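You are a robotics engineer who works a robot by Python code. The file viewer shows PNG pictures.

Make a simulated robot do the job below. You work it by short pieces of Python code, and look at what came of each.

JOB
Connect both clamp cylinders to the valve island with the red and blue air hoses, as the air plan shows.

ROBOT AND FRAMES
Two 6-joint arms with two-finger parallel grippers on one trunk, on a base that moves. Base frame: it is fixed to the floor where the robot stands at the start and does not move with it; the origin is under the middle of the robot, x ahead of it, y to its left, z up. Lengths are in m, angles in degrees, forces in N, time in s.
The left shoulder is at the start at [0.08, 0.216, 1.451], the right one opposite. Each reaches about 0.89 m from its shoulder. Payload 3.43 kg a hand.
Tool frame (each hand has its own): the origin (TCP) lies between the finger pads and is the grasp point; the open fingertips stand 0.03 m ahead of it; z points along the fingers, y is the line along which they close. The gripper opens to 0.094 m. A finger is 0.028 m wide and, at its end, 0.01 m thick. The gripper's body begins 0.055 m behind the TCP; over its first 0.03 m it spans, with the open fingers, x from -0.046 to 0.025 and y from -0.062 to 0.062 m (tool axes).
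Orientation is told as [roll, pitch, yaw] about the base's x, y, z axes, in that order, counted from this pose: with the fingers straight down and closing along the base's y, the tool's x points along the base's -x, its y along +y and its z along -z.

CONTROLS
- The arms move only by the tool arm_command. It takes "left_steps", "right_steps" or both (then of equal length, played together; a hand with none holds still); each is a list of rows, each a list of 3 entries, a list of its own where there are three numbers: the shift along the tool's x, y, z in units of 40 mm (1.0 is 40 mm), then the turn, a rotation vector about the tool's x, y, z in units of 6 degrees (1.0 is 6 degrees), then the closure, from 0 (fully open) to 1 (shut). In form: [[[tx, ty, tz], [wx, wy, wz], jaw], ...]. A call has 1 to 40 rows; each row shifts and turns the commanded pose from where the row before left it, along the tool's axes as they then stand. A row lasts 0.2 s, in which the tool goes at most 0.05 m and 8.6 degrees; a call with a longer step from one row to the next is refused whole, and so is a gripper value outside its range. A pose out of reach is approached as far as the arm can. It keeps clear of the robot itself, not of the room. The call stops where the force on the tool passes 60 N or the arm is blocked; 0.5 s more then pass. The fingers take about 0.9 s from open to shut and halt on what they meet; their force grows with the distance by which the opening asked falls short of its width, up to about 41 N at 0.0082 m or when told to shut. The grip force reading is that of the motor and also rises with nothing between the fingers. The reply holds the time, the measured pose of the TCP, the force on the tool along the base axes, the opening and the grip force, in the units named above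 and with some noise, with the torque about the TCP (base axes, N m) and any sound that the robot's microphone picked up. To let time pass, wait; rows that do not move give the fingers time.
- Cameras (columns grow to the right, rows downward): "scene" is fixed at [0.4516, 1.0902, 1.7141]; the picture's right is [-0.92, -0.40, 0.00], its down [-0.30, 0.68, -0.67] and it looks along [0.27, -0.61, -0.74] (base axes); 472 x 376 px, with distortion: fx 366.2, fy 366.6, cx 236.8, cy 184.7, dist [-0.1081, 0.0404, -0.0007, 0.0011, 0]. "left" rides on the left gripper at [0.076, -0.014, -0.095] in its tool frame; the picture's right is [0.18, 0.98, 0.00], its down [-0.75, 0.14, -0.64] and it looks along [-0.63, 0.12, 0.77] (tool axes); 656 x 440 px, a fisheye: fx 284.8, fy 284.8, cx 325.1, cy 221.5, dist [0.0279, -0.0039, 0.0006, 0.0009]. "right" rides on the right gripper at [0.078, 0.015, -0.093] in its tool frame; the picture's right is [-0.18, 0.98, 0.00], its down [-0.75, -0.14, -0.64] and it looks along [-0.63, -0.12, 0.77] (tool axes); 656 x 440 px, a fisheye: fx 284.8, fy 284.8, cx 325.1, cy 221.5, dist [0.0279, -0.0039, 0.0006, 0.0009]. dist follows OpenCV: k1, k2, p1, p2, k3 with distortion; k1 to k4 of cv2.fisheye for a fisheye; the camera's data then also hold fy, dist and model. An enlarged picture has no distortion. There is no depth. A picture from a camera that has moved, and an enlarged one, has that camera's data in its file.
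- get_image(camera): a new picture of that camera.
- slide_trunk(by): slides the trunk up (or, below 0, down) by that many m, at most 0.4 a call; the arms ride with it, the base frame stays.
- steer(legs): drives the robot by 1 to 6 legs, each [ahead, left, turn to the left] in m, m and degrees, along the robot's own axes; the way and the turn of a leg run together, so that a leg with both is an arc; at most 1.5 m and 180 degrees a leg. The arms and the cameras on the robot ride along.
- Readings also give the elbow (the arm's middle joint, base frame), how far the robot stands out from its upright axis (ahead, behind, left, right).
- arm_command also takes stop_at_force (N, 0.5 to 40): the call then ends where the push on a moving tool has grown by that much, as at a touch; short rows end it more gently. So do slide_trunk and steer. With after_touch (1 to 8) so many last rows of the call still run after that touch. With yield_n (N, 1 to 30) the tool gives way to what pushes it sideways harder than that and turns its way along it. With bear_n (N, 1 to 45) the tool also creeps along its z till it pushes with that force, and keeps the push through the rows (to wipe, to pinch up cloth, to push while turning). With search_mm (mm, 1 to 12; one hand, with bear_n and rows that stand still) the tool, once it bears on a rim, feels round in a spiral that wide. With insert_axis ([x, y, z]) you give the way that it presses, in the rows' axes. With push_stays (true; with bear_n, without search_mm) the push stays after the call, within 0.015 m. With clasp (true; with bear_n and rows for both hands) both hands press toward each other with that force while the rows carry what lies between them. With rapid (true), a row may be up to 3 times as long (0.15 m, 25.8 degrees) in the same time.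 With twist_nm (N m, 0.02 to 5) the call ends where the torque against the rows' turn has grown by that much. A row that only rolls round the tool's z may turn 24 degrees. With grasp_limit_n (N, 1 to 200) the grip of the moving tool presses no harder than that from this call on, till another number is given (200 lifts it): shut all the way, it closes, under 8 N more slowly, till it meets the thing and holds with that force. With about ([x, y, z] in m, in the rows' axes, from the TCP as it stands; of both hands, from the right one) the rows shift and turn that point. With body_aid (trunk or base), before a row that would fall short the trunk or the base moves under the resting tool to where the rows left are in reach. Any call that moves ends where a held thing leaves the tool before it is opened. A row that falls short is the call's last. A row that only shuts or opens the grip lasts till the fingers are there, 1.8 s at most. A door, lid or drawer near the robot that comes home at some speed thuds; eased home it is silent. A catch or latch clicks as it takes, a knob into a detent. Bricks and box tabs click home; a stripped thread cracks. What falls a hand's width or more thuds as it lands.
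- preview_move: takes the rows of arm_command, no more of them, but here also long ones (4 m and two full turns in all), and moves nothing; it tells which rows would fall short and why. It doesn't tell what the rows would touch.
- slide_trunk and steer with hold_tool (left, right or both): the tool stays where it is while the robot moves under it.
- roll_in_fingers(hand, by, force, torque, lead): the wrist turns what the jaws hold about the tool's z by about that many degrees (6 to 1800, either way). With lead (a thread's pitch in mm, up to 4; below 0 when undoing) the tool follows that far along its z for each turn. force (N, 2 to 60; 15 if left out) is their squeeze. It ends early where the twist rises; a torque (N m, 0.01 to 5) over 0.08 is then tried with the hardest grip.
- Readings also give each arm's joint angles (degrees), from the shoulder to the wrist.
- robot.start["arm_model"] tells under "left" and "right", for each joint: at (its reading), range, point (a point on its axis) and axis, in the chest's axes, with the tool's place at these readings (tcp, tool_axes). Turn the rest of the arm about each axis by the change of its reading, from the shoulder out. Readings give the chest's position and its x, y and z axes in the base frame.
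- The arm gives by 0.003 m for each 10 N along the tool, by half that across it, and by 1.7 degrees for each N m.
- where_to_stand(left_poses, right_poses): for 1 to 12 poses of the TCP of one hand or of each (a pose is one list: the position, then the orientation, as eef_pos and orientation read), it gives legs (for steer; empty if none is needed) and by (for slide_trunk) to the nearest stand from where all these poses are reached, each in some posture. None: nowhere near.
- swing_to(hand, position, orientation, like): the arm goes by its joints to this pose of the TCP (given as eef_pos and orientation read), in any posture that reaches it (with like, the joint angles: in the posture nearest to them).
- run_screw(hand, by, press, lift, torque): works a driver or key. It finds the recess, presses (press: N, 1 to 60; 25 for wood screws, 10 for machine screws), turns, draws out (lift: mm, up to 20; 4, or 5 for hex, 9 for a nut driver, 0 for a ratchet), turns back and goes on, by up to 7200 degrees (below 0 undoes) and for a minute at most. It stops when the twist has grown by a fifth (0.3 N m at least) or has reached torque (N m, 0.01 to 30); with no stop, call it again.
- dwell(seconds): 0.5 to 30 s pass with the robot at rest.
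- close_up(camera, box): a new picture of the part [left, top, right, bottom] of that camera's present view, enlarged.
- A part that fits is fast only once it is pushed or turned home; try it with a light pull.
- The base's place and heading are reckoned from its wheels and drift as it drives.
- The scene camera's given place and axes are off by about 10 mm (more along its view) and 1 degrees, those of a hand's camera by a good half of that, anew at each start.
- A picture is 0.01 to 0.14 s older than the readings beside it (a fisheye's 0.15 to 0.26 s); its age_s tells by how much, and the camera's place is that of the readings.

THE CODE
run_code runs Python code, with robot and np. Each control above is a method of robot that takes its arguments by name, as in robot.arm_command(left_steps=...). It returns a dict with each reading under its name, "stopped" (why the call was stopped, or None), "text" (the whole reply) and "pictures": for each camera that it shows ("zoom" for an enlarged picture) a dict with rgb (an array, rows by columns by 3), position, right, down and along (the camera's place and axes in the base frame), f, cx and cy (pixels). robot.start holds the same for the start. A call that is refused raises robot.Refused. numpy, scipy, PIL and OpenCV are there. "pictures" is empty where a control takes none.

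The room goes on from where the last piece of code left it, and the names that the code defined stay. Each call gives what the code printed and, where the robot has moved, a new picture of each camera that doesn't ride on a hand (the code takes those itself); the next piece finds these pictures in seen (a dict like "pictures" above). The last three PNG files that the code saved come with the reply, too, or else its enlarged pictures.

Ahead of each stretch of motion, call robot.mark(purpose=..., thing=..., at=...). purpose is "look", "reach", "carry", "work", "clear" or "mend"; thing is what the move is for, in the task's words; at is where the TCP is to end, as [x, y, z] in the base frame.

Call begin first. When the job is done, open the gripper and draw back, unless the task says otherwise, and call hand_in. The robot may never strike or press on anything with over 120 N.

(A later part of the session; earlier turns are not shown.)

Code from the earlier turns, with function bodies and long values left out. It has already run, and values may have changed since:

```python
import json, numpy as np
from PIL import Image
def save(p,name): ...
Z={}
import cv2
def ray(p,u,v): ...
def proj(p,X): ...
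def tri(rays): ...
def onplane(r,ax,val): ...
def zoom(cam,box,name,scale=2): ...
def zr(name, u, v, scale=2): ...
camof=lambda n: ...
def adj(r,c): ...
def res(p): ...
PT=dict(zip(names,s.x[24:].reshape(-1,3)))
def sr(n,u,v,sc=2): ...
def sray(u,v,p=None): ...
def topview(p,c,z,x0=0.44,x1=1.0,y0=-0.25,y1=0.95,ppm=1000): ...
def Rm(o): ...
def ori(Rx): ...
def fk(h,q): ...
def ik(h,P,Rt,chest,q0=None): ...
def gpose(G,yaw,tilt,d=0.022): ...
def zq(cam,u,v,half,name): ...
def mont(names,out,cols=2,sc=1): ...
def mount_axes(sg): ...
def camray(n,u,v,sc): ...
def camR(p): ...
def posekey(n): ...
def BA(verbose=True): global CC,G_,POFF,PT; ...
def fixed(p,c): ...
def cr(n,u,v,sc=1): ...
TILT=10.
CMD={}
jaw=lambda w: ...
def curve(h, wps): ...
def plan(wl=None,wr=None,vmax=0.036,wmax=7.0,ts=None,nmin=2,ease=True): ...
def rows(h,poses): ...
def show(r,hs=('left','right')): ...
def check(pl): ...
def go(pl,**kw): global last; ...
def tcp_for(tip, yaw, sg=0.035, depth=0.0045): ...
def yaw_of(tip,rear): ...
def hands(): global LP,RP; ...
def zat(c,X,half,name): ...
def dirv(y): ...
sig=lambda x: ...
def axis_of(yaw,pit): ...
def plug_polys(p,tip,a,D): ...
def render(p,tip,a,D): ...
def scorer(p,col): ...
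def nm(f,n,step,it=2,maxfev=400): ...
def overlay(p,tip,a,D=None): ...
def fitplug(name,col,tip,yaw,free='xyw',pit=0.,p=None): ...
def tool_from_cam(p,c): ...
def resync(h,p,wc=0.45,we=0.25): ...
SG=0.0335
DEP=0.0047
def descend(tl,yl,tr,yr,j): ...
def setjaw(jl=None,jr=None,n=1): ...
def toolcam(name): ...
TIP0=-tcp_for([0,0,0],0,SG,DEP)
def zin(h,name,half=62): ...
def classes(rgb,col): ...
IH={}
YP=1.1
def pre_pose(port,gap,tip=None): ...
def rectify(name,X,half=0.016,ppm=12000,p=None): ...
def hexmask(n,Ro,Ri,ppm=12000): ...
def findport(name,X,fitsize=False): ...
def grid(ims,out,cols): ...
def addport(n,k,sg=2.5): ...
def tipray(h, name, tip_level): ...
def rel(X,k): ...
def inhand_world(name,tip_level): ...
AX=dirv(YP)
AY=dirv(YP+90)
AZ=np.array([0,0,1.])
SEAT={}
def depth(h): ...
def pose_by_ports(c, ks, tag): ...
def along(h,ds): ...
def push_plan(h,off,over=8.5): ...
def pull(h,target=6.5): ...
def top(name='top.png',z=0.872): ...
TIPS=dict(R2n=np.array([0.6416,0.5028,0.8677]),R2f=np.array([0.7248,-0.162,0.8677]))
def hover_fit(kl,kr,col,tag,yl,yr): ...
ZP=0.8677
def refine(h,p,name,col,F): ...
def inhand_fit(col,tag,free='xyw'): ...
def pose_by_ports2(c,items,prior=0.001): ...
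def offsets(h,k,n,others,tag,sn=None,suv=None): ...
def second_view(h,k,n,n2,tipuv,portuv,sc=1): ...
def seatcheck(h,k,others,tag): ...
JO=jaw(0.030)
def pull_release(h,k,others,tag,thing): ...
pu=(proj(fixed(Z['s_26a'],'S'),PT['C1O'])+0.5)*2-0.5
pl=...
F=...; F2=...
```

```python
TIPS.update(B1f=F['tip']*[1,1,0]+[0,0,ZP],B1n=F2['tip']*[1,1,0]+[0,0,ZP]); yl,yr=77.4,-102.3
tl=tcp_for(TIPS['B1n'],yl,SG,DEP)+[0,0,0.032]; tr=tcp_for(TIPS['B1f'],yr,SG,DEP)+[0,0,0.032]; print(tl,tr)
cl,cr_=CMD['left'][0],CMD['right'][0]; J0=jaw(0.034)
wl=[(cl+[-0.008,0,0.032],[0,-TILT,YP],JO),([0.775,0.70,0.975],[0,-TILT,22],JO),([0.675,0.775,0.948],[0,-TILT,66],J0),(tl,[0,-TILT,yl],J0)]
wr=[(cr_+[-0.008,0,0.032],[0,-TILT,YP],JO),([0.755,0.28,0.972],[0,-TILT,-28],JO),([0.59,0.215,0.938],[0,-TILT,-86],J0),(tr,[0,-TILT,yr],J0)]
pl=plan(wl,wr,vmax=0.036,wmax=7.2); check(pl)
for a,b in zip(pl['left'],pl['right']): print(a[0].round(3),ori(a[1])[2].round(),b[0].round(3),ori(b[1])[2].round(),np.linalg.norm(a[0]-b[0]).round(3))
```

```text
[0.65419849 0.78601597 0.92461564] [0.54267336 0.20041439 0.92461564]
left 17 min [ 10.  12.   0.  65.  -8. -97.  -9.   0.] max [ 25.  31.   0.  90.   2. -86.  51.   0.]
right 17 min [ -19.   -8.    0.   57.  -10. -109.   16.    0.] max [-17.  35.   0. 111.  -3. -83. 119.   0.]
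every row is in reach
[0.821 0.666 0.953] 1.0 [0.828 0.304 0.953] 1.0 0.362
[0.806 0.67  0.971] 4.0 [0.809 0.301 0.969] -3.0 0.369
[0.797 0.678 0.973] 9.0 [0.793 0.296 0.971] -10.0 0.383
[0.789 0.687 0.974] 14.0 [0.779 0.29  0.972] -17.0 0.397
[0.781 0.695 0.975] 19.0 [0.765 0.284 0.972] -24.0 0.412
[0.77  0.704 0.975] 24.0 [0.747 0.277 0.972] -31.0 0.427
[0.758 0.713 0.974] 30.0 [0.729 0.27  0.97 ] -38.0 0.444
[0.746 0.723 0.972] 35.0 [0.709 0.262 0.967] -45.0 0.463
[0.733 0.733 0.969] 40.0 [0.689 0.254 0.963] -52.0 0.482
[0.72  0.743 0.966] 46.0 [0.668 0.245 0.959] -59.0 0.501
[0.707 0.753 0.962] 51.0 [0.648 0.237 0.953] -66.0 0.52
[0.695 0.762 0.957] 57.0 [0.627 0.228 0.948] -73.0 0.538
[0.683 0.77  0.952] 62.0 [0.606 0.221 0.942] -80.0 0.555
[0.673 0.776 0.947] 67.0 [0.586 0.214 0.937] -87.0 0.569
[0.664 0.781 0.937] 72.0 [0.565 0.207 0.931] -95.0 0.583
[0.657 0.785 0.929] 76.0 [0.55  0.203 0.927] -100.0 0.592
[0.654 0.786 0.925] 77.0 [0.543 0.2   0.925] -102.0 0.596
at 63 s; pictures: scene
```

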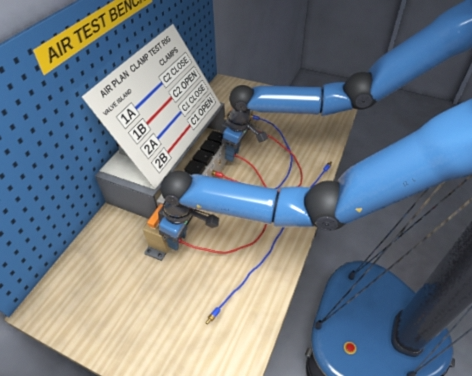

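```python
robot.mark(purpose='reach',thing='second blue air hose',at=list(map(float,tl)))
go(pl)
Fl,Fr=hover_fit('B1n','B1f','b','33',yl,yr)
Image.fromarray(np.hstack([Fl['im'],Fr['im']])).save('m2.png')
if all(np.linalg.norm(F['tip']-TIPS[k])<0.004 for F,k in((Fl,'B1n'),(Fr,'B1f'))):
    tl,yl=refine('left',LP,'l_33','b',Fl); tr,yr=refine('right',RP,'r_33','b',Fr)
    robot.mark(purpose='reach',thing='second blue air hose',at=list(map(float,tl)))
    r=go(descend(tl,yl,tr,yr,jaw(0.03)))
    inhand_fit('b','34')
    ok=all(abs(IH[h]['tip'][1])<0.004 and abs(IH[h]['tip'][0]-TIP0[0])<0.003 and r[h+'_ft_force'][2]<4 for h in IH); print(ok)
    if ok:
        go(setjaw(1,1)); inhand_fit('b','35')
```

```text
t 66.9 stopped None
left [0.654, 0.786, 0.9247] [-0.2, -10.0, 77.6] F [0.0, 0.2, 1.4] T [-0.01, 0.0, 0.03] w 0.0332 gf 0.0 err mm [-0.2 -0.   0.1] q [25.2, 11.9, 0.0, 88.7, -7.7, -94.4, 51.1]
right [0.5451, 0.2011, 0.9234] [0.1, -10.1, -102.4] F [-0.1, -0.5, -0.2] T [0.0, -0.03, -0.02] w 0.0343 gf 0.2 err mm [ 2.4  0.7 -1.2] q [-18.6, -7.2, 0.0, 110.9, -9.2, -108.7, 118.7]
  > left joints allow a turn about the tool's z of: [220.0, -120.0]
  > right joints allow a turn about the tool's z of: [50.0, -290.0]
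chest [0.1795, 0.3511, 1.4518]
B1n [0.6618 0.8225 0.8677] [-0.7 -0.5  0. ] 78.2
B1f [0.5349 0.1643 0.8677] [0.3 0.9 0. ] -102.1
left cam-cmd [-1.3 -0.8  0.4] eef-cmd [-0.2 -0.   0.1] ori cam [-0.17 -9.85 77.66] cmd [  0.  -10.   77.4]
left [0.6626 0.8229 0.8677] 78.2
right cam-cmd [1.7 0.3 0.9] eef-cmd [ 2.4  0.7 -1.2] ori cam [   0.15   -9.96 -102.39] cmd [   0.   -10.  -102.3]
right [0.5347 0.1649 0.8677] -102.3
t 68.3 stopped None
left [0.6559, 0.7859, 0.8926] [-0.2, -9.9, 78.1] F [-0.5, -0.4, -0.2] T [-0.03, -0.04, -0.03] w 0.0302 gf 0.1 err mm [ 1.   0.1 -0. ] q [25.1, 12.2, 0.0, 82.7, -7.7, -88.7, 52.4]
right [0.5437, 0.1995, 0.8932] [0.1, -10.1, -102.3] F [-0.2, 0.1, -0.3] T [-0.01, -0.01, -0.02] w 0.0304 gf 0.0 err mm [ 1.  -2.5  0.6] q [-18.7, -7.6, 0.0, 105.7, -8.9, -103.2, 119.8]
  > left joints allow a turn about the tool's z of: [220.0, -120.0]
  > right joints allow a turn about the tool's z of: [50.0, -290.0]
chest [0.1795, 0.3511, 1.4518]
l_34 [ 0.035   0.0011 -0.0249] 0.0 -42697
r_34 [ 0.0372 -0.0002 -0.0249] 0.3 -55596
True
t 69.0 stopped None
left [0.656, 0.7859, 0.8927] [-0.2, -9.9, 78.1] F [-0.1, -0.2, -0.3] T [0.01, -0.04, 0.0] w 0.0147 gf 40.8 err mm [1.1 0.1 0.1] q [25.1, 12.2, 0.0, 82.6, -7.8, -88.7, 52.4]
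right [0.5438, 0.1995, 0.8929] [0.0, -10.1, -102.3] F [0.1, 0.0, -0.9] T [0.0, -0.02, 0.01] w 0.0143 gf 40.8 err mm [ 1.1 -2.5  0.3] q [-18.7, -7.6, 0.0, 105.7, -8.9, -103.2, 119.8]
  > left joints allow a turn about the tool's z of: [220.0, -120.0]
  > right joints allow a turn about the tool's z of: [50.0, -290.0]
chest [0.1795, 0.3511, 1.4518]
l_35 [ 0.0364 -0.0012 -0.0249] -2.9 -37108
r_35 [ 0.0367  0.0007 -0.0249] 1.1 -46124
at 69 s; pictures: scene, m2.png, h.png, m1.png
```

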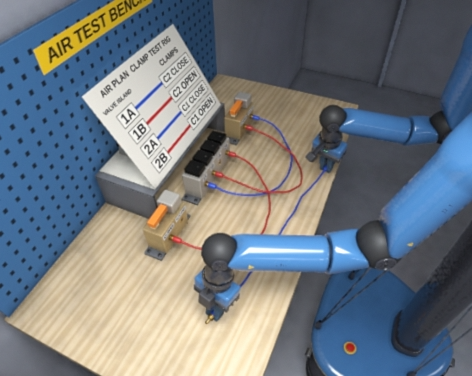

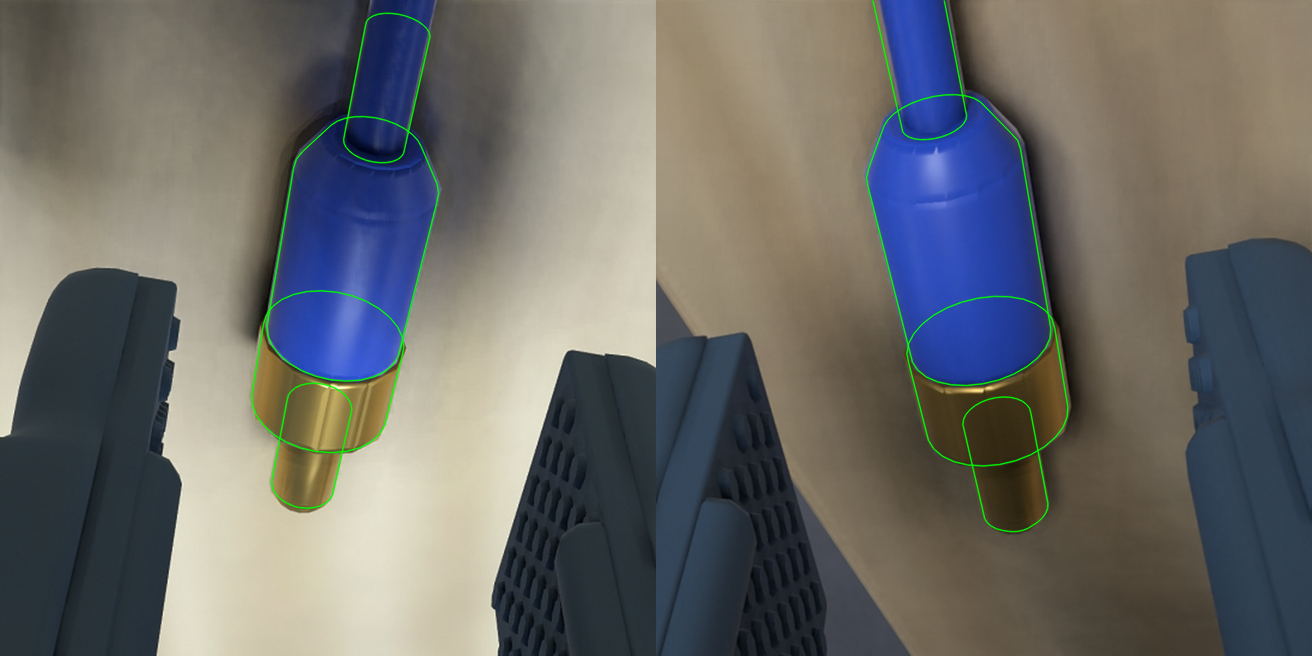

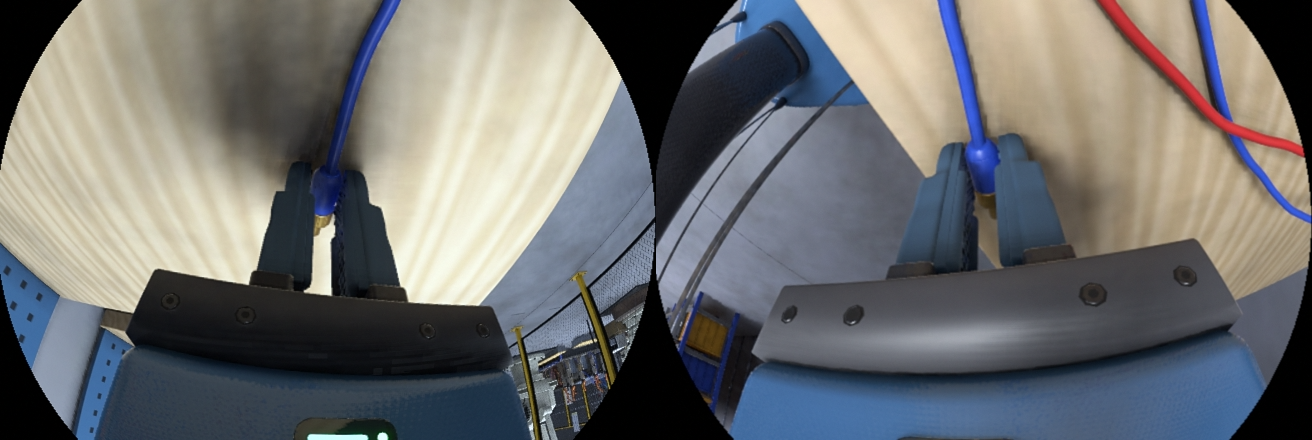

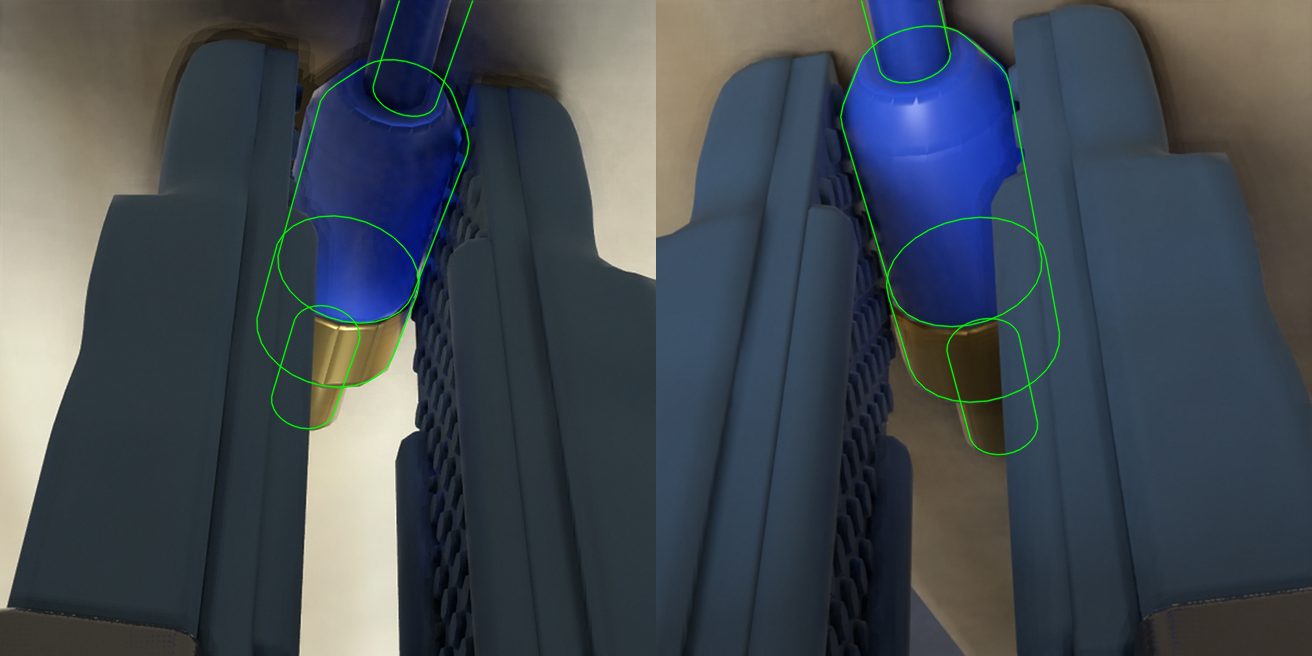

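```python
IHT={'left':np.array([0.0364,-0.0003,-0.0249]),'right':np.array([0.0368,0.0003,-0.0249])}
pL=pre_pose('C1C',0.012,IHT['left'])-[0,0,0.0004]; pR=pre_pose('2A',0.012,IHT['right'])+[0,0.0005,-0.0004]; print(pL,pR)
resync('left',LP,0.2,0.2);resync('right',RP,0.2,0.2)
cl,cr_=CMD['left'][0],CMD['right'][0]
wl=[(cl+[0.005,-0.006,0.027],[0,-TILT,yl-4],1),([0.722,0.732,0.958],[0,-TILT,48],1),([0.776,0.657,0.971],[0,-TILT,19],1),([0.794,0.607,0.961],[0,-TILT,4],1),(pL,[0,-TILT,YP],1)]
wr=[(cr_+[0.01,0.006,0.027],[0,-TILT,yr+6],1),([0.668,0.255,0.958],[0,-TILT,-58],1),([0.77,0.32,0.972],[0,-TILT,-19],1),([0.799,0.351,0.962],[0,-TILT,-2],1),(pR,[0,-TILT,YP],1)]
pl=plan(wl,wr,vmax=0.028,wmax=6.5); check(pl)
assert robot.preview_move(**{h+'_steps':rows(h,ps) for h,ps in pl.items()})['text'].startswith('every row')
robot.mark(purpose='carry',thing='second blue air hose',at=list(map(float,pL)))
go(pl)
hands(); zin('left','l_36a');zin('right','r_36a')
offL,i1=offsets('left','C1C','l_36a',[],'36'); offR,i2=offsets('right','2A','r_36a',[],'36')
a=overlay(toolcam('l_36a'),IHT['left'],np.array([1.,0,0])); b=overlay(toolcam('r_36a'),IHT['right'],np.array([1.,0,0]))
Image.fromarray(np.vstack([np.hstack([a,b]),np.hstack([cv2.resize(x,(656,656)) for x in i1+i2])])).save('m1.png')
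zat('S',PT['C1C']-[0.012,0,0],12,'s_36a'); zat('S',PT['2A']-[0.012,0,0],12,'s_36b'); mont(['s_36a','s_36b'],'m2.png',sc=2)
```

```text
[0.80250907 0.6011105  0.93444999] [0.80702146 0.35312109 0.93457779]
left cam-cmd [0.9 1.7 0.6] eef-cmd [1.1 0.1 0.1] ori cam [-0.17 -9.87 78.04] cmd [  0.   -10.    78.24]
right cam-cmd [0.8 0.  0.4] eef-cmd [ 1.1 -2.5  0.3] ori cam [ 1.000e-01 -1.008e+01 -1.024e+02] cmd [   0.    -10.   -102.27]
left 19 min [  3.  12.   0.  70.  -8. -96.  -3.   0.] max [ 25.  26.   0.  89.   0. -86.  51.   0.]
right 19 min [ -23.   -7.    0.   55.  -10. -108.   22.    0.] max [-19.  35.   0. 109.  -4. -80. 117.   0.]
every row is in reach
t 73.4 stopped None
left [0.802, 0.602, 0.9364] [-0.1, -10.0, 1.2] F [0.0, 0.7, -1.5] T [-0.01, 0.01, 0.01] w 0.0141 gf 40.8 err mm [-0.5  0.9  2. ] q [3.6, 25.8, 0.0, 70.2, 0.5, -86.0, -2.6]
right [0.8055, 0.3514, 0.9365] [-0.1, -9.9, 0.9] F [0.6, 0.7, -0.1] T [0.0, 0.05, -0.01] w 0.0143 gf 40.9 err mm [-1.5 -1.7  1.9] q [-22.6, 35.0, 0.0, 55.0, -3.8, -80.8, 22.3]
  > left joints allow a turn about the tool's z of: [170.0, -170.0]
  > right joints allow a turn about the tool's z of: [150.0, -190.0]
chest [0.1794, 0.3509, 1.4518]
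C1C -0.0 [-0.   -4.33  4.33]
left shift [-2.2  4.  -2.7] tip rel port [-13.73   5.81  -2.16]
2A 0.11 [ 0.   -0.67  1.  ]
right shift [-0.4  0.7 -0.6] tip rel port [-13.5   -0.31   0.85]
at 73 s; pictures: scene, h.png, m1.png, m2.png
```

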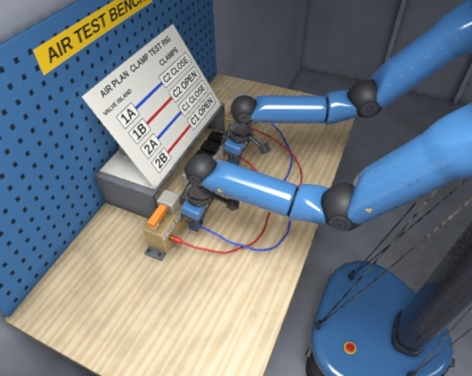

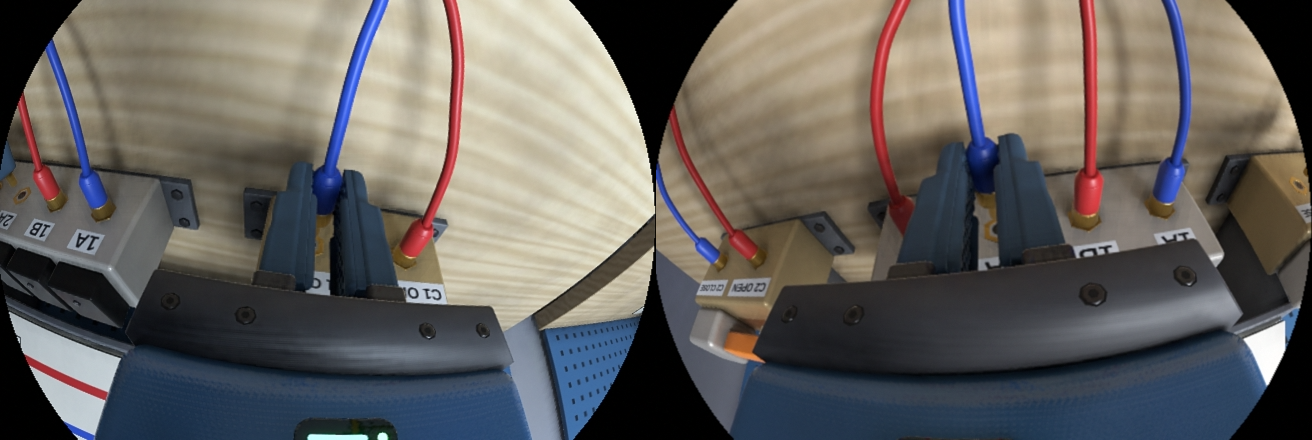

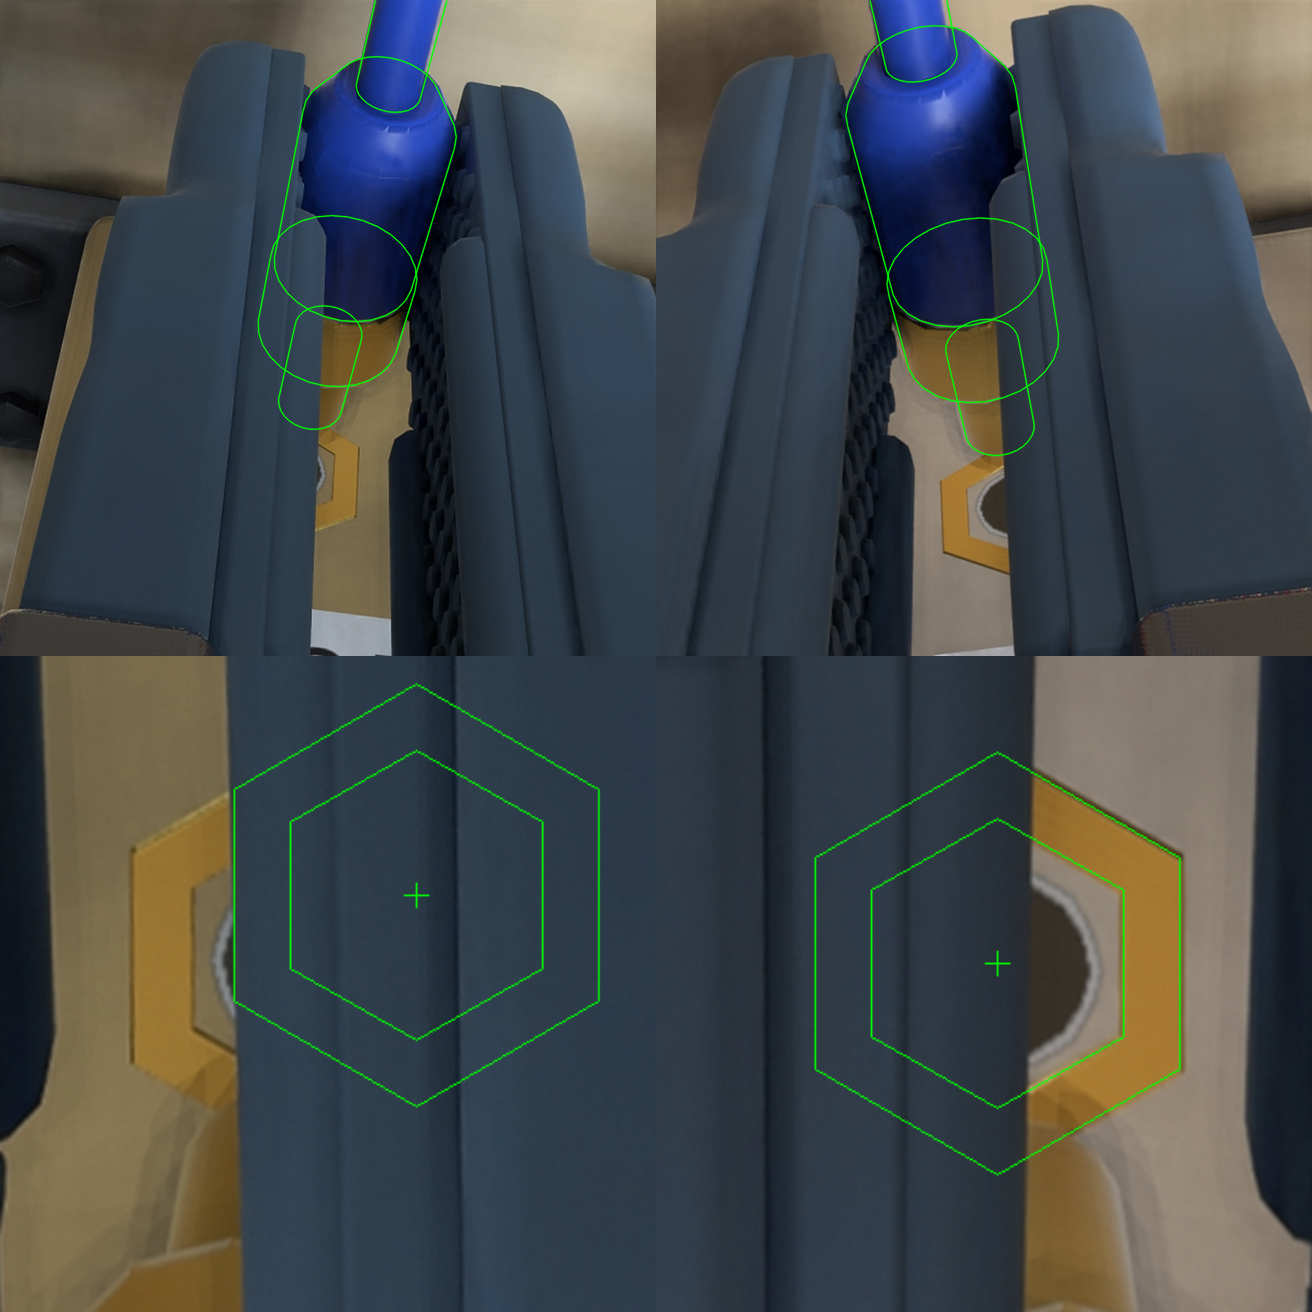

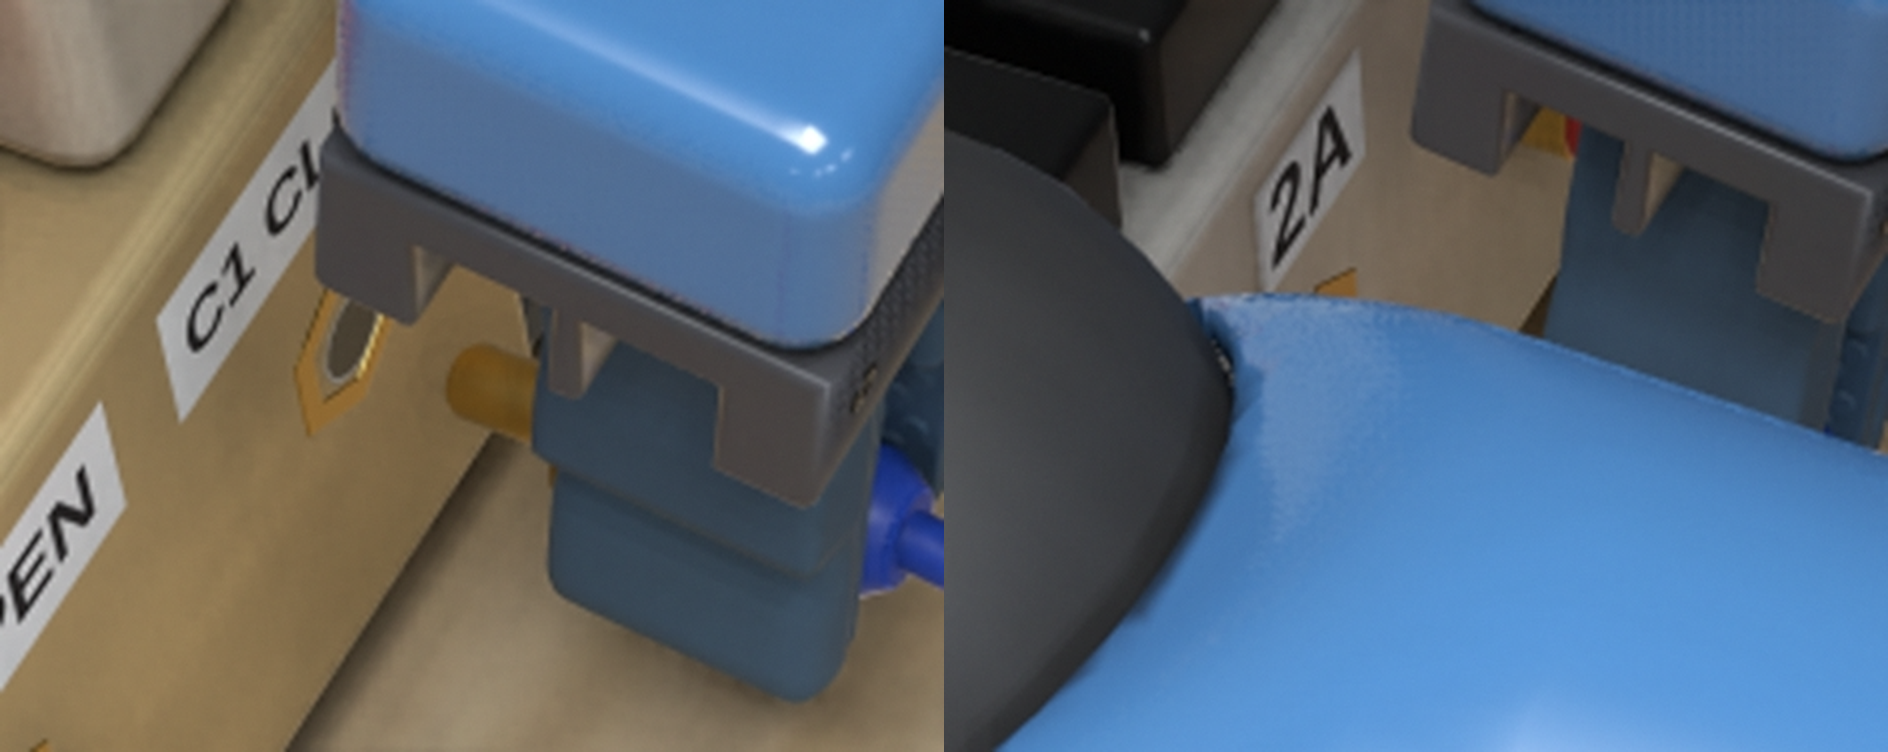

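```python
o,dd=tipray('left','l_36a',IHT['left']); sh1=-(0.00062*AY+0.00139*AZ)
o2,d2=cr('s_36a',460,378,2); o3,d3=cr('s_36a',353,340,2); v=PT['C1C']-o3; sh=v-(v@d3)*d3; print(sh*1000)
X,e=tri([(o+sh1,dd),(o2+sh,d2)]); print('left two views',rel(X,'C1C'),e,'model',rel(inhand_world('l_36a',IHT['left'])+sh1,'C1C'))
zat('L',PT['2A']-[0.008,0,0],13,'l_36c'); Image.fromarray(Z['l_36c']['rgb']).save('m1.png')
```

```text
[ 0.71626732 -0.73759294  0.80827757]
left two views [-12.17   0.71   0.2 ] [0.0006040444155948855, 0.0006040444155950827] model [-11.61   1.14  -0.89]
at 73 s; pictures: m1.png
```

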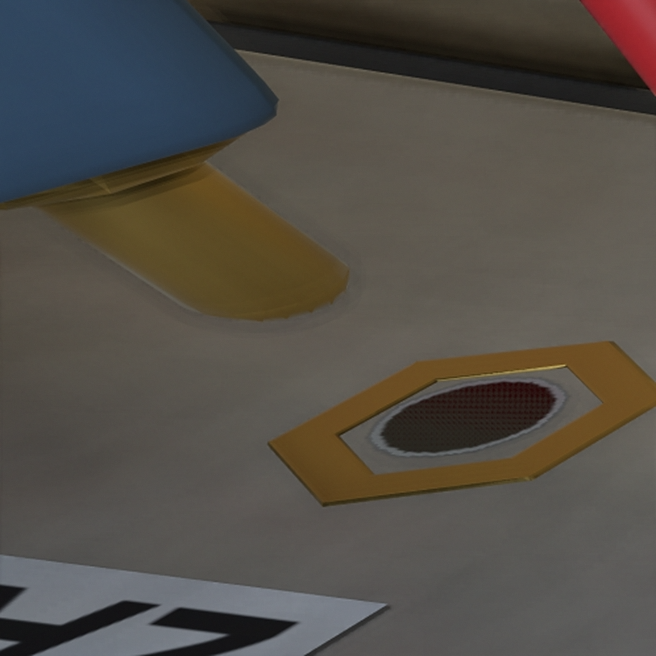

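```python
second_view('right','2A','r_36a','l_36c',(276,291),(469,418))
pl=push_plan('left',[-12.2,1.15,0.0])
robot.mark(purpose='work',thing='blue air hose into clamp port C1 CLOSE',at=list(map(float,SEAT['left'])))
r=go(pl,stop_at_force=26); depth('left')
seatcheck('left','C1C',[],'37')
if 'snap' in r['text'] and r['stopped'] is None and r['left_ft_force'][0]<-13:
    robot.mark(purpose='work',thing='blue air hose at clamp port C1 CLOSE, light pull',at=list(map(float,SEAT['left'])))
    pull('left'); seatcheck('left','C1C',[],'38'); mont(['l_37a','l_38a'],'m1.png')
else: mont(['l_37a','l_37b'],'m1.png')
```

```text
2A 0.11 [ 0.   -0.67  1.  ]
right two views [-13.28  -0.32   0.36] [0.0002 0.0002]
t 76.1 stopped None
left [0.8298, 0.6014, 0.9355] [0.0, -8.9, 1.4] F [-18.2, -0.2, 3.0] T [0.0, 0.29, 0.0] w 0.0143 gf 40.7 err mm [-7.4  0.8  1.1] q [3.3, 32.4, 0.0, 59.0, 0.4, -82.5, -2.3]
right [0.804, 0.3517, 0.9381] [-0.1, -10.0, 0.9] F [-0.3, 0.3, -0.1] T [0.01, 0.0, -0.01] w 0.0143 gf 41.5 err mm [-3.  -1.4  3.5] q [-22.7, 35.0, 0.0, 55.0, -3.8, -80.9, 22.4]
  > left joints allow a turn about the tool's z of: [170.0, -170.0]
  > heard: snap
chest [0.1741, 0.3497, 1.4511]
left rel seat mm [1.1 0.9 1.1]
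tip rel port [13.   -0.5   0.25]
t 77.1 stopped None
left [0.8278, 0.6006, 0.934] [0.1, -10.2, 1.4] F [6.5, 3.3, -0.2] T [0.06, -0.1, 0.06] w 0.0143 gf 40.8 err mm [ 4.3  0.2 -0.4] q [3.2, 30.4, 0.0, 62.7, 0.3, -82.8, -2.2]
right [0.8072, 0.3523, 0.9339] [-0.1, -9.9, 1.0] F [0.7, 0.4, -0.4] T [-0.02, -0.03, 0.02] w 0.0143 gf 40.7 err mm [ 0.2 -0.8 -0.7] q [-22.6, 35.0, 0.0, 55.0, -3.8, -80.9, 22.4]
  > left joints allow a turn about the tool's z of: [170.0, -170.0]
chest [0.1794, 0.351, 1.4515]
left rel seat mm [-0.9  0.2 -0.4]
tip rel port [13.38 -0.73 -0.1 ]
at 77 s; pictures: scene, h.png, m1.png
```

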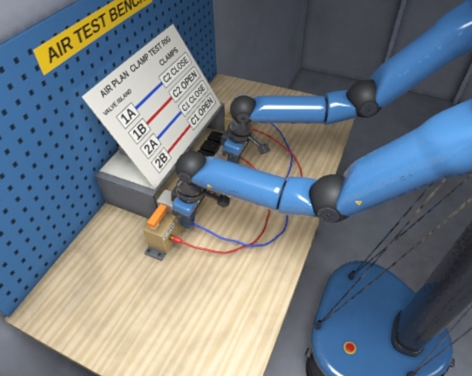

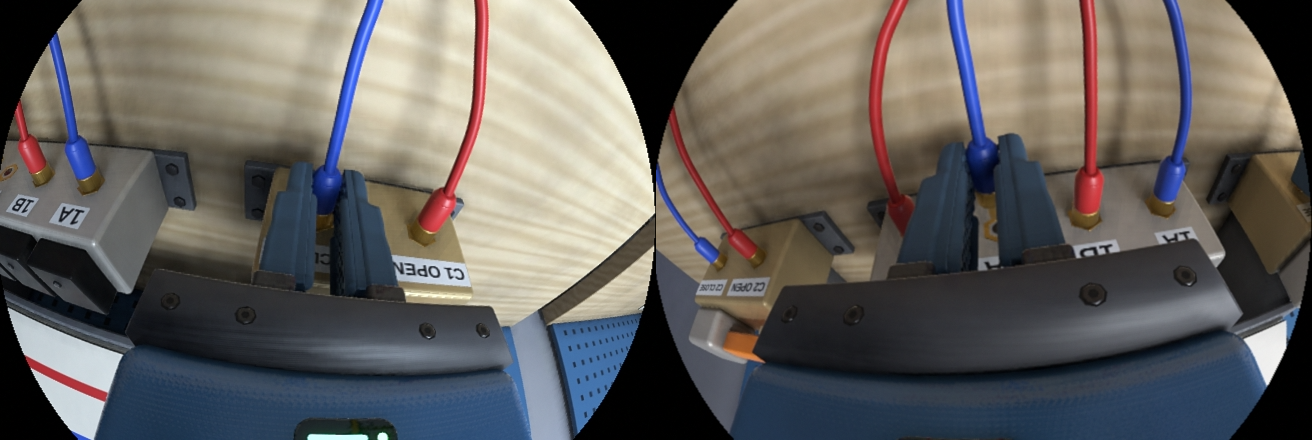

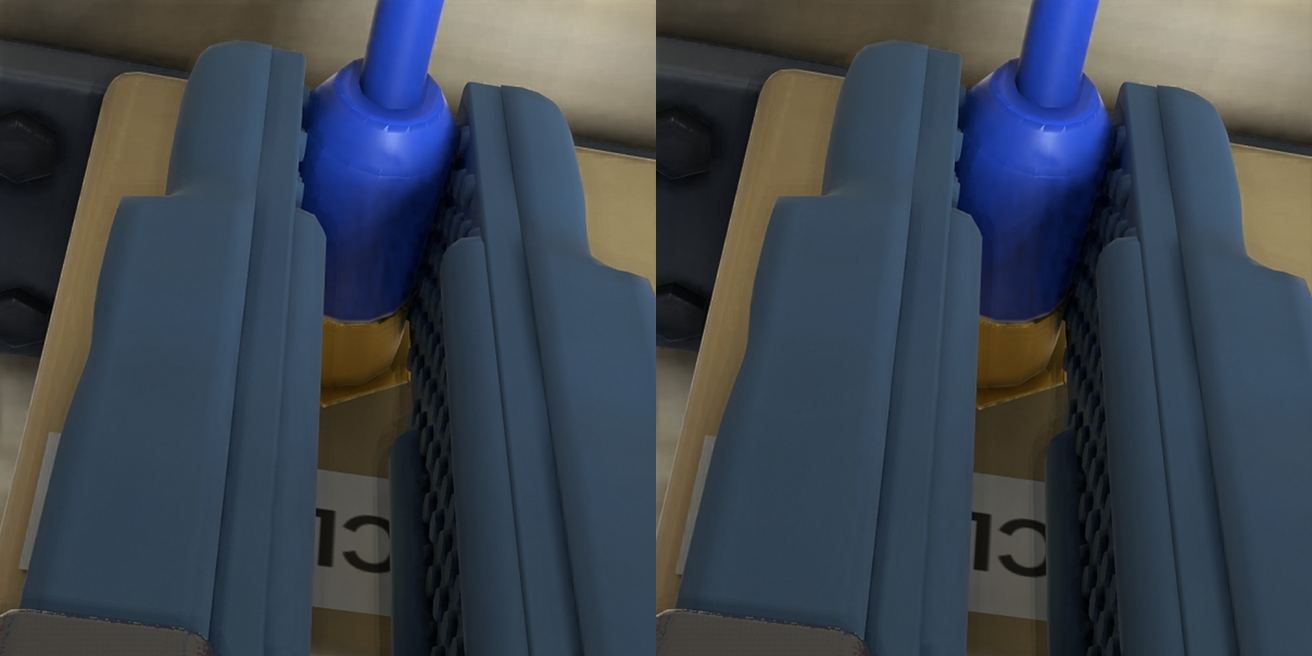

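```python
robot.mark(purpose='clear',thing='blue air hose at clamp port C1 CLOSE',at=list(map(float,SEAT['left'])))
P0,Rr,_=CMD['left']; go({'left':[(P0+0.0015*AX,Rr,JO),(P0+0.0025*AX,Rr,JO)]})
hands(); zin('right','r_39a'); zin('left','l_39a'); offR,_=offsets('right','2A','r_39a',[],'39')
if abs(offR[1]+0.3)<1 and abs(offR[2]-0.5)<1.5:
    pl=push_plan('right',[-13.3,(offR[1]-0.32)/2,0.4])
    robot.mark(purpose='work',thing='blue air hose into valve port 2A',at=list(map(float,SEAT['right'])))
    r=go(pl,stop_at_force=26); depth('right'); seatcheck('right','2A',[],'40')
    if 'snap' in r['text'] and r['stopped'] is None and r['right_ft_force'][0]<-13:
        robot.mark(purpose='work',thing='blue air hose at valve port 2A, light pull',at=list(map(float,SEAT['right'])))
        pull('right'); seatcheck('right','2A',[],'41'); mont(['l_39a','r_39a','r_40a','r_41a'],'m1.png')
    else: mont(['l_39a','r_39a','r_40a','r_40b'],'m1.png')
```

```text
t 78.1 stopped None
left [0.8263, 0.6003, 0.9332] [0.0, -9.9, 1.0] F [0.4, -1.2, -0.1] T [-0.03, -0.01, 0.06] w 0.0305 gf 0.0 err mm [ 0.3 -0.1 -1.2] q [3.3, 30.5, 0.0, 62.3, 0.5, -82.7, -2.5]
right [0.8066, 0.3528, 0.935] [-0.1, -9.9, 1.0] F [0.6, 0.2, -0.6] T [-0.01, 0.0, 0.04] w 0.0143 gf 40.9 err mm [-0.4 -0.3  0.4] q [-22.6, 35.0, 0.0, 55.0, -3.8, -80.9, 22.4]
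  > left joints allow a turn about the tool's z of: [170.0, -170.0]
chest [0.1793, 0.35, 1.4506]
2A 0.1 [-0.    0.25  1.08]
right shift [-0.5 -0.2 -0.6] tip rel port [-12.86  -0.72   0.45]
t 80.7 stopped None
left [0.8232, 0.5999, 0.9351] [0.0, -10.2, 1.0] F [0.2, -0.3, 0.8] T [-0.01, 0.01, -0.01] w 0.0305 gf 0.1 err mm [-2.8 -0.5  0.7] q [3.3, 30.5, 0.0, 62.2, 0.5, -82.8, -2.6]
right [0.8325, 0.3525, 0.9345] [-0.2, -9.0, 0.9] F [-17.7, -0.7, 4.9] T [-0.06, 0.19, -0.04] w 0.0143 gf 40.9 err mm [-10.3  -1.8   0.3] q [-21.5, 44.0, 0.0, 38.1, -3.5, -74.0, 21.7]
  > right joints allow a turn about the tool's z of: [150.0, -190.0]
  > heard: snap
chest [0.1741, 0.349, 1.4511]
right rel seat mm [-1.8 -1.6  0.3]
tip rel port [13.09  0.38  0.69]
t 81.7 stopped None
left [0.8277, 0.6008, 0.933] [0.0, -9.9, 1.0] F [-0.6, -1.1, -0.1] T [-0.01, 0.01, 0.04] w 0.0305 gf 0.0 err mm [ 1.7  0.4 -1.4] q [3.3, 30.5, 0.0, 62.3, 0.5, -82.8, -2.6]
right [0.8328, 0.3538, 0.9342] [-0.1, -10.2, 0.7] F [3.9, -2.6, 2.6] T [-0.03, -0.1, -0.03] w 0.0143 gf 41.2 err mm [ 3.4 -0.3  0. ] q [-21.8, 40.8, 0.0, 44.4, -3.9, -75.6, 22.0]
  > right joints allow a turn about the tool's z of: [150.0, -190.0]
chest [0.1802, 0.3505, 1.4507]
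right rel seat mm [-1.5 -0.3  0. ]
tip rel port [14.04 -0.12  1.65]
at 82 s; pictures: scene, h.png, m1.png
```

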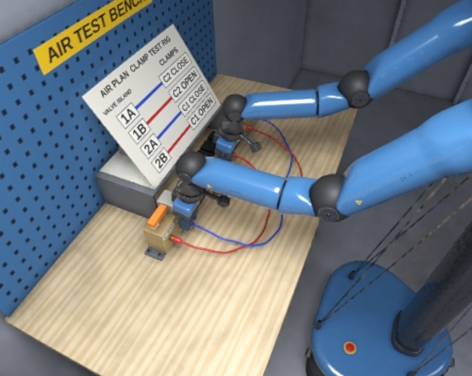

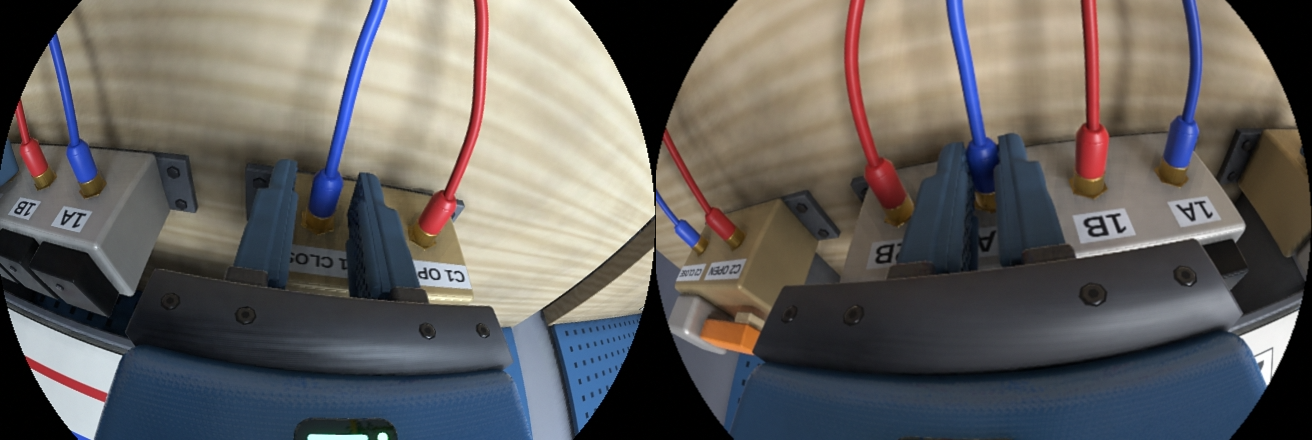

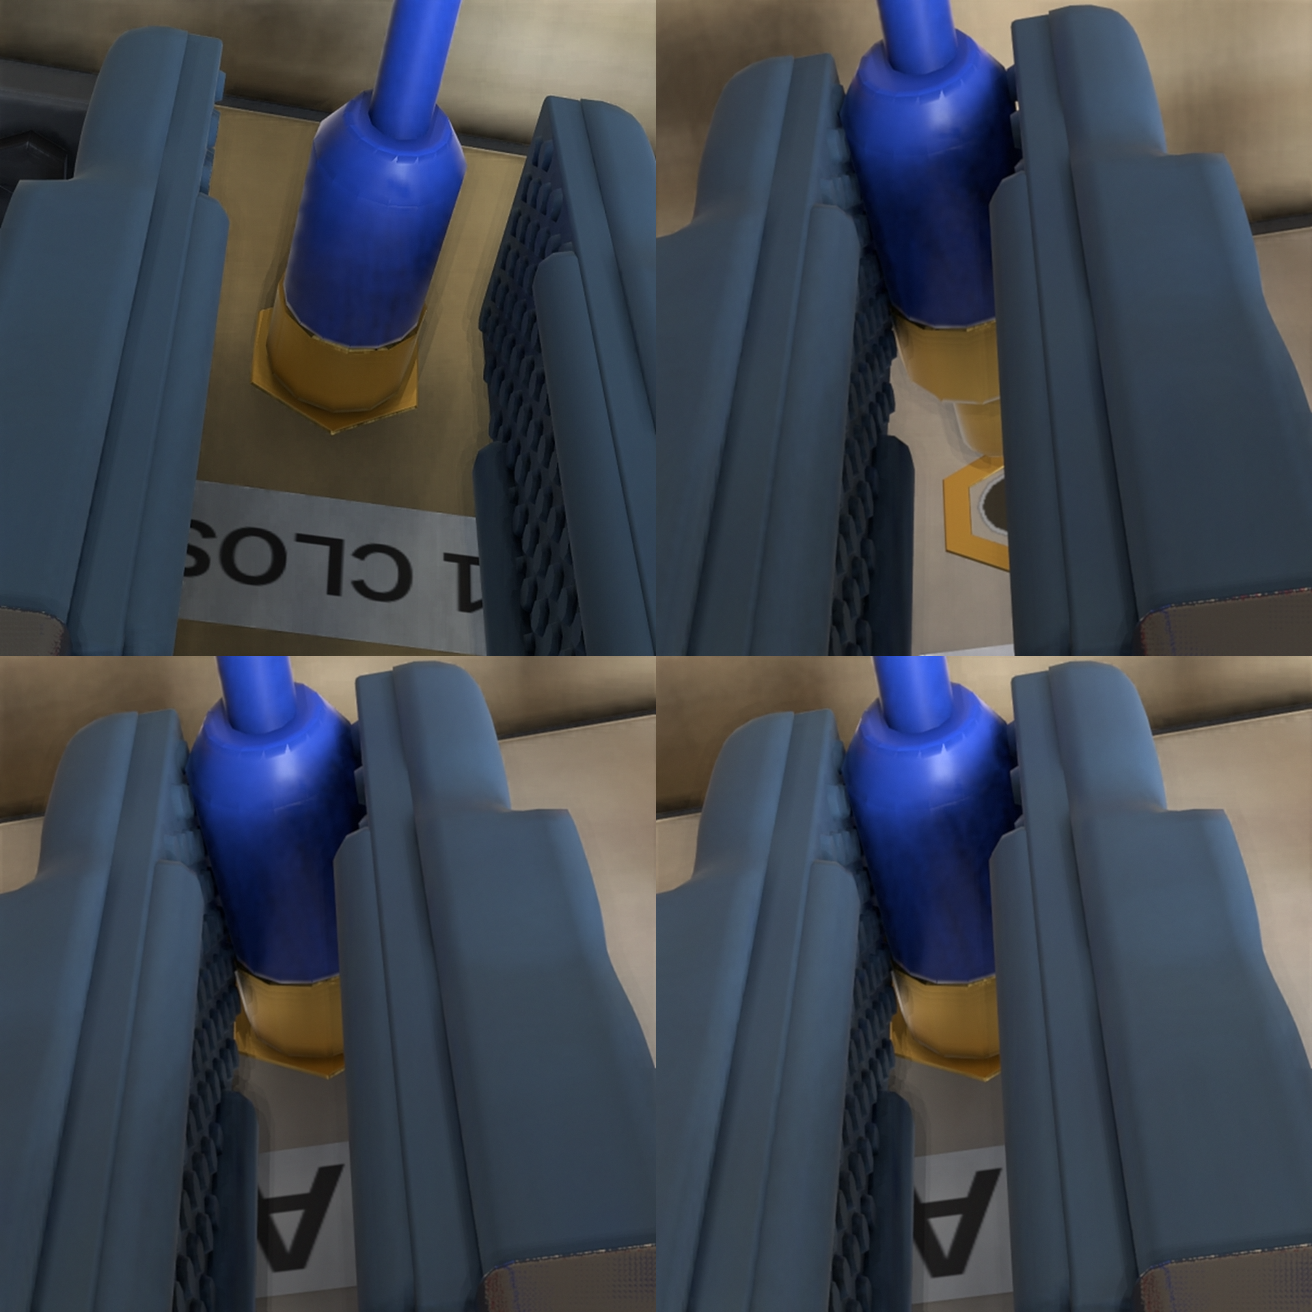

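```python
eL=np.array([0.68,0.70,1.03]); eR=np.array([0.68,0.20,1.03])
robot.mark(purpose='clear',thing='blue air hose at valve port 2A',at=list(map(float,eR)))
P0,Rr,_=CMD['right']; go({'right':[(P0+0.001*AX,Rr,JO),(P0+0.002*AX,Rr,JO)]})
hands(); zin('right','r_42a')
cl,cr_=CMD['left'][0],CMD['right'][0]
wl=[(cl+[-0.008,0,0.036],[0,-TILT,YP],JO),([0.78,0.62,1.005],[0,-TILT,YP],0.45),(eL,[0,-TILT,YP],0)]
wr=[(cr_+[-0.008,0,0.036],[0,-TILT,YP],JO),([0.785,0.325,1.005],[0,-TILT,YP],0.45),(eR,[0,-TILT,YP],0)]
pl=plan(wl,wr,vmax=0.032); check(pl)
assert robot.preview_move(**{h+'_steps':rows(h,ps) for h,ps in pl.items()})['text'].startswith('every row')
go(pl)
zat('S',(PT['1B']+PT['2A'])/2-[0.02,0,0],36,'s_43a'); zat('S',(PT['C1C']+PT['C1O'])/2-[0.02,0,0],24,'s_43b'); zat('S',(PT['C2C']+PT['C2O'])/2-[0.02,0,0],20,'s_43c')
Z['s_43d']=robot.close_up(camera='scene',box=[130,90,340,270])['pictures']['zoom']
mont(['s_43a','s_43b','s_43c','s_43d'],'m1.png',2,2); hands()
```

```text
t 83.3 stopped None
left [0.8272, 0.6014, 0.9334] [0.0, -10.0, 1.0] F [-0.4, 0.2, -1.1] T [-0.02, 0.01, 0.0] w 0.0305 gf 0.0 err mm [ 1.2  1.  -1. ] q [3.3, 30.5, 0.0, 62.3, 0.5, -82.8, -2.6]
right [0.8304, 0.3534, 0.9328] [-0.3, -9.7, 0.8] F [0.1, 0.0, 0.1] T [0.03, 0.02, 0.01] w 0.0303 gf 0.2 err mm [-1.  -0.7 -1.4] q [-21.9, 41.2, 0.0, 43.3, -3.9, -75.5, 22.1]
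  > right joints allow a turn about the tool's z of: [150.0, -190.0]
chest [0.1779, 0.351, 1.4513]
left 10 min [   3.   13.    0.   66.    0. -110.  -16.    0.] max [ 19.  30.   0. 107.   3. -86.  -2.   0.]
right 10 min [ -22.   10.    0.   49.   -4. -111.    8.    0.] max [ -9.  40.   0. 111.  -2. -79.  21.   0.]
every row is in reach
t 85.8 stopped None
left [0.6786, 0.7012, 1.0308] [0.4, -10.0, 1.0] F [0.1, 0.2, -0.7] T [0.01, -0.02, 0.01] w 0.0923 gf 0.0 err mm [-1.4  1.2  0.8] q [18.6, 12.5, 0.0, 107.7, 3.0, -110.5, -16.7]
right [0.6785, 0.2004, 1.0297] [0.1, -9.8, 1.1] F [-0.7, 0.2, -0.1] T [0.02, 0.01, -0.04] w 0.093 gf 0.1 err mm [-1.5  0.4 -0.3] q [-9.2, 9.9, 0.0, 111.2, -1.5, -111.4, 7.8]
  > left joints allow a turn about the tool's z of: [150.0, -180.0]
  > right joints allow a turn about the tool's z of: [160.0, -180.0]
chest [0.1776, 0.3511, 1.4513]
at 86 s; pictures: scene, m1.png, h.png
```

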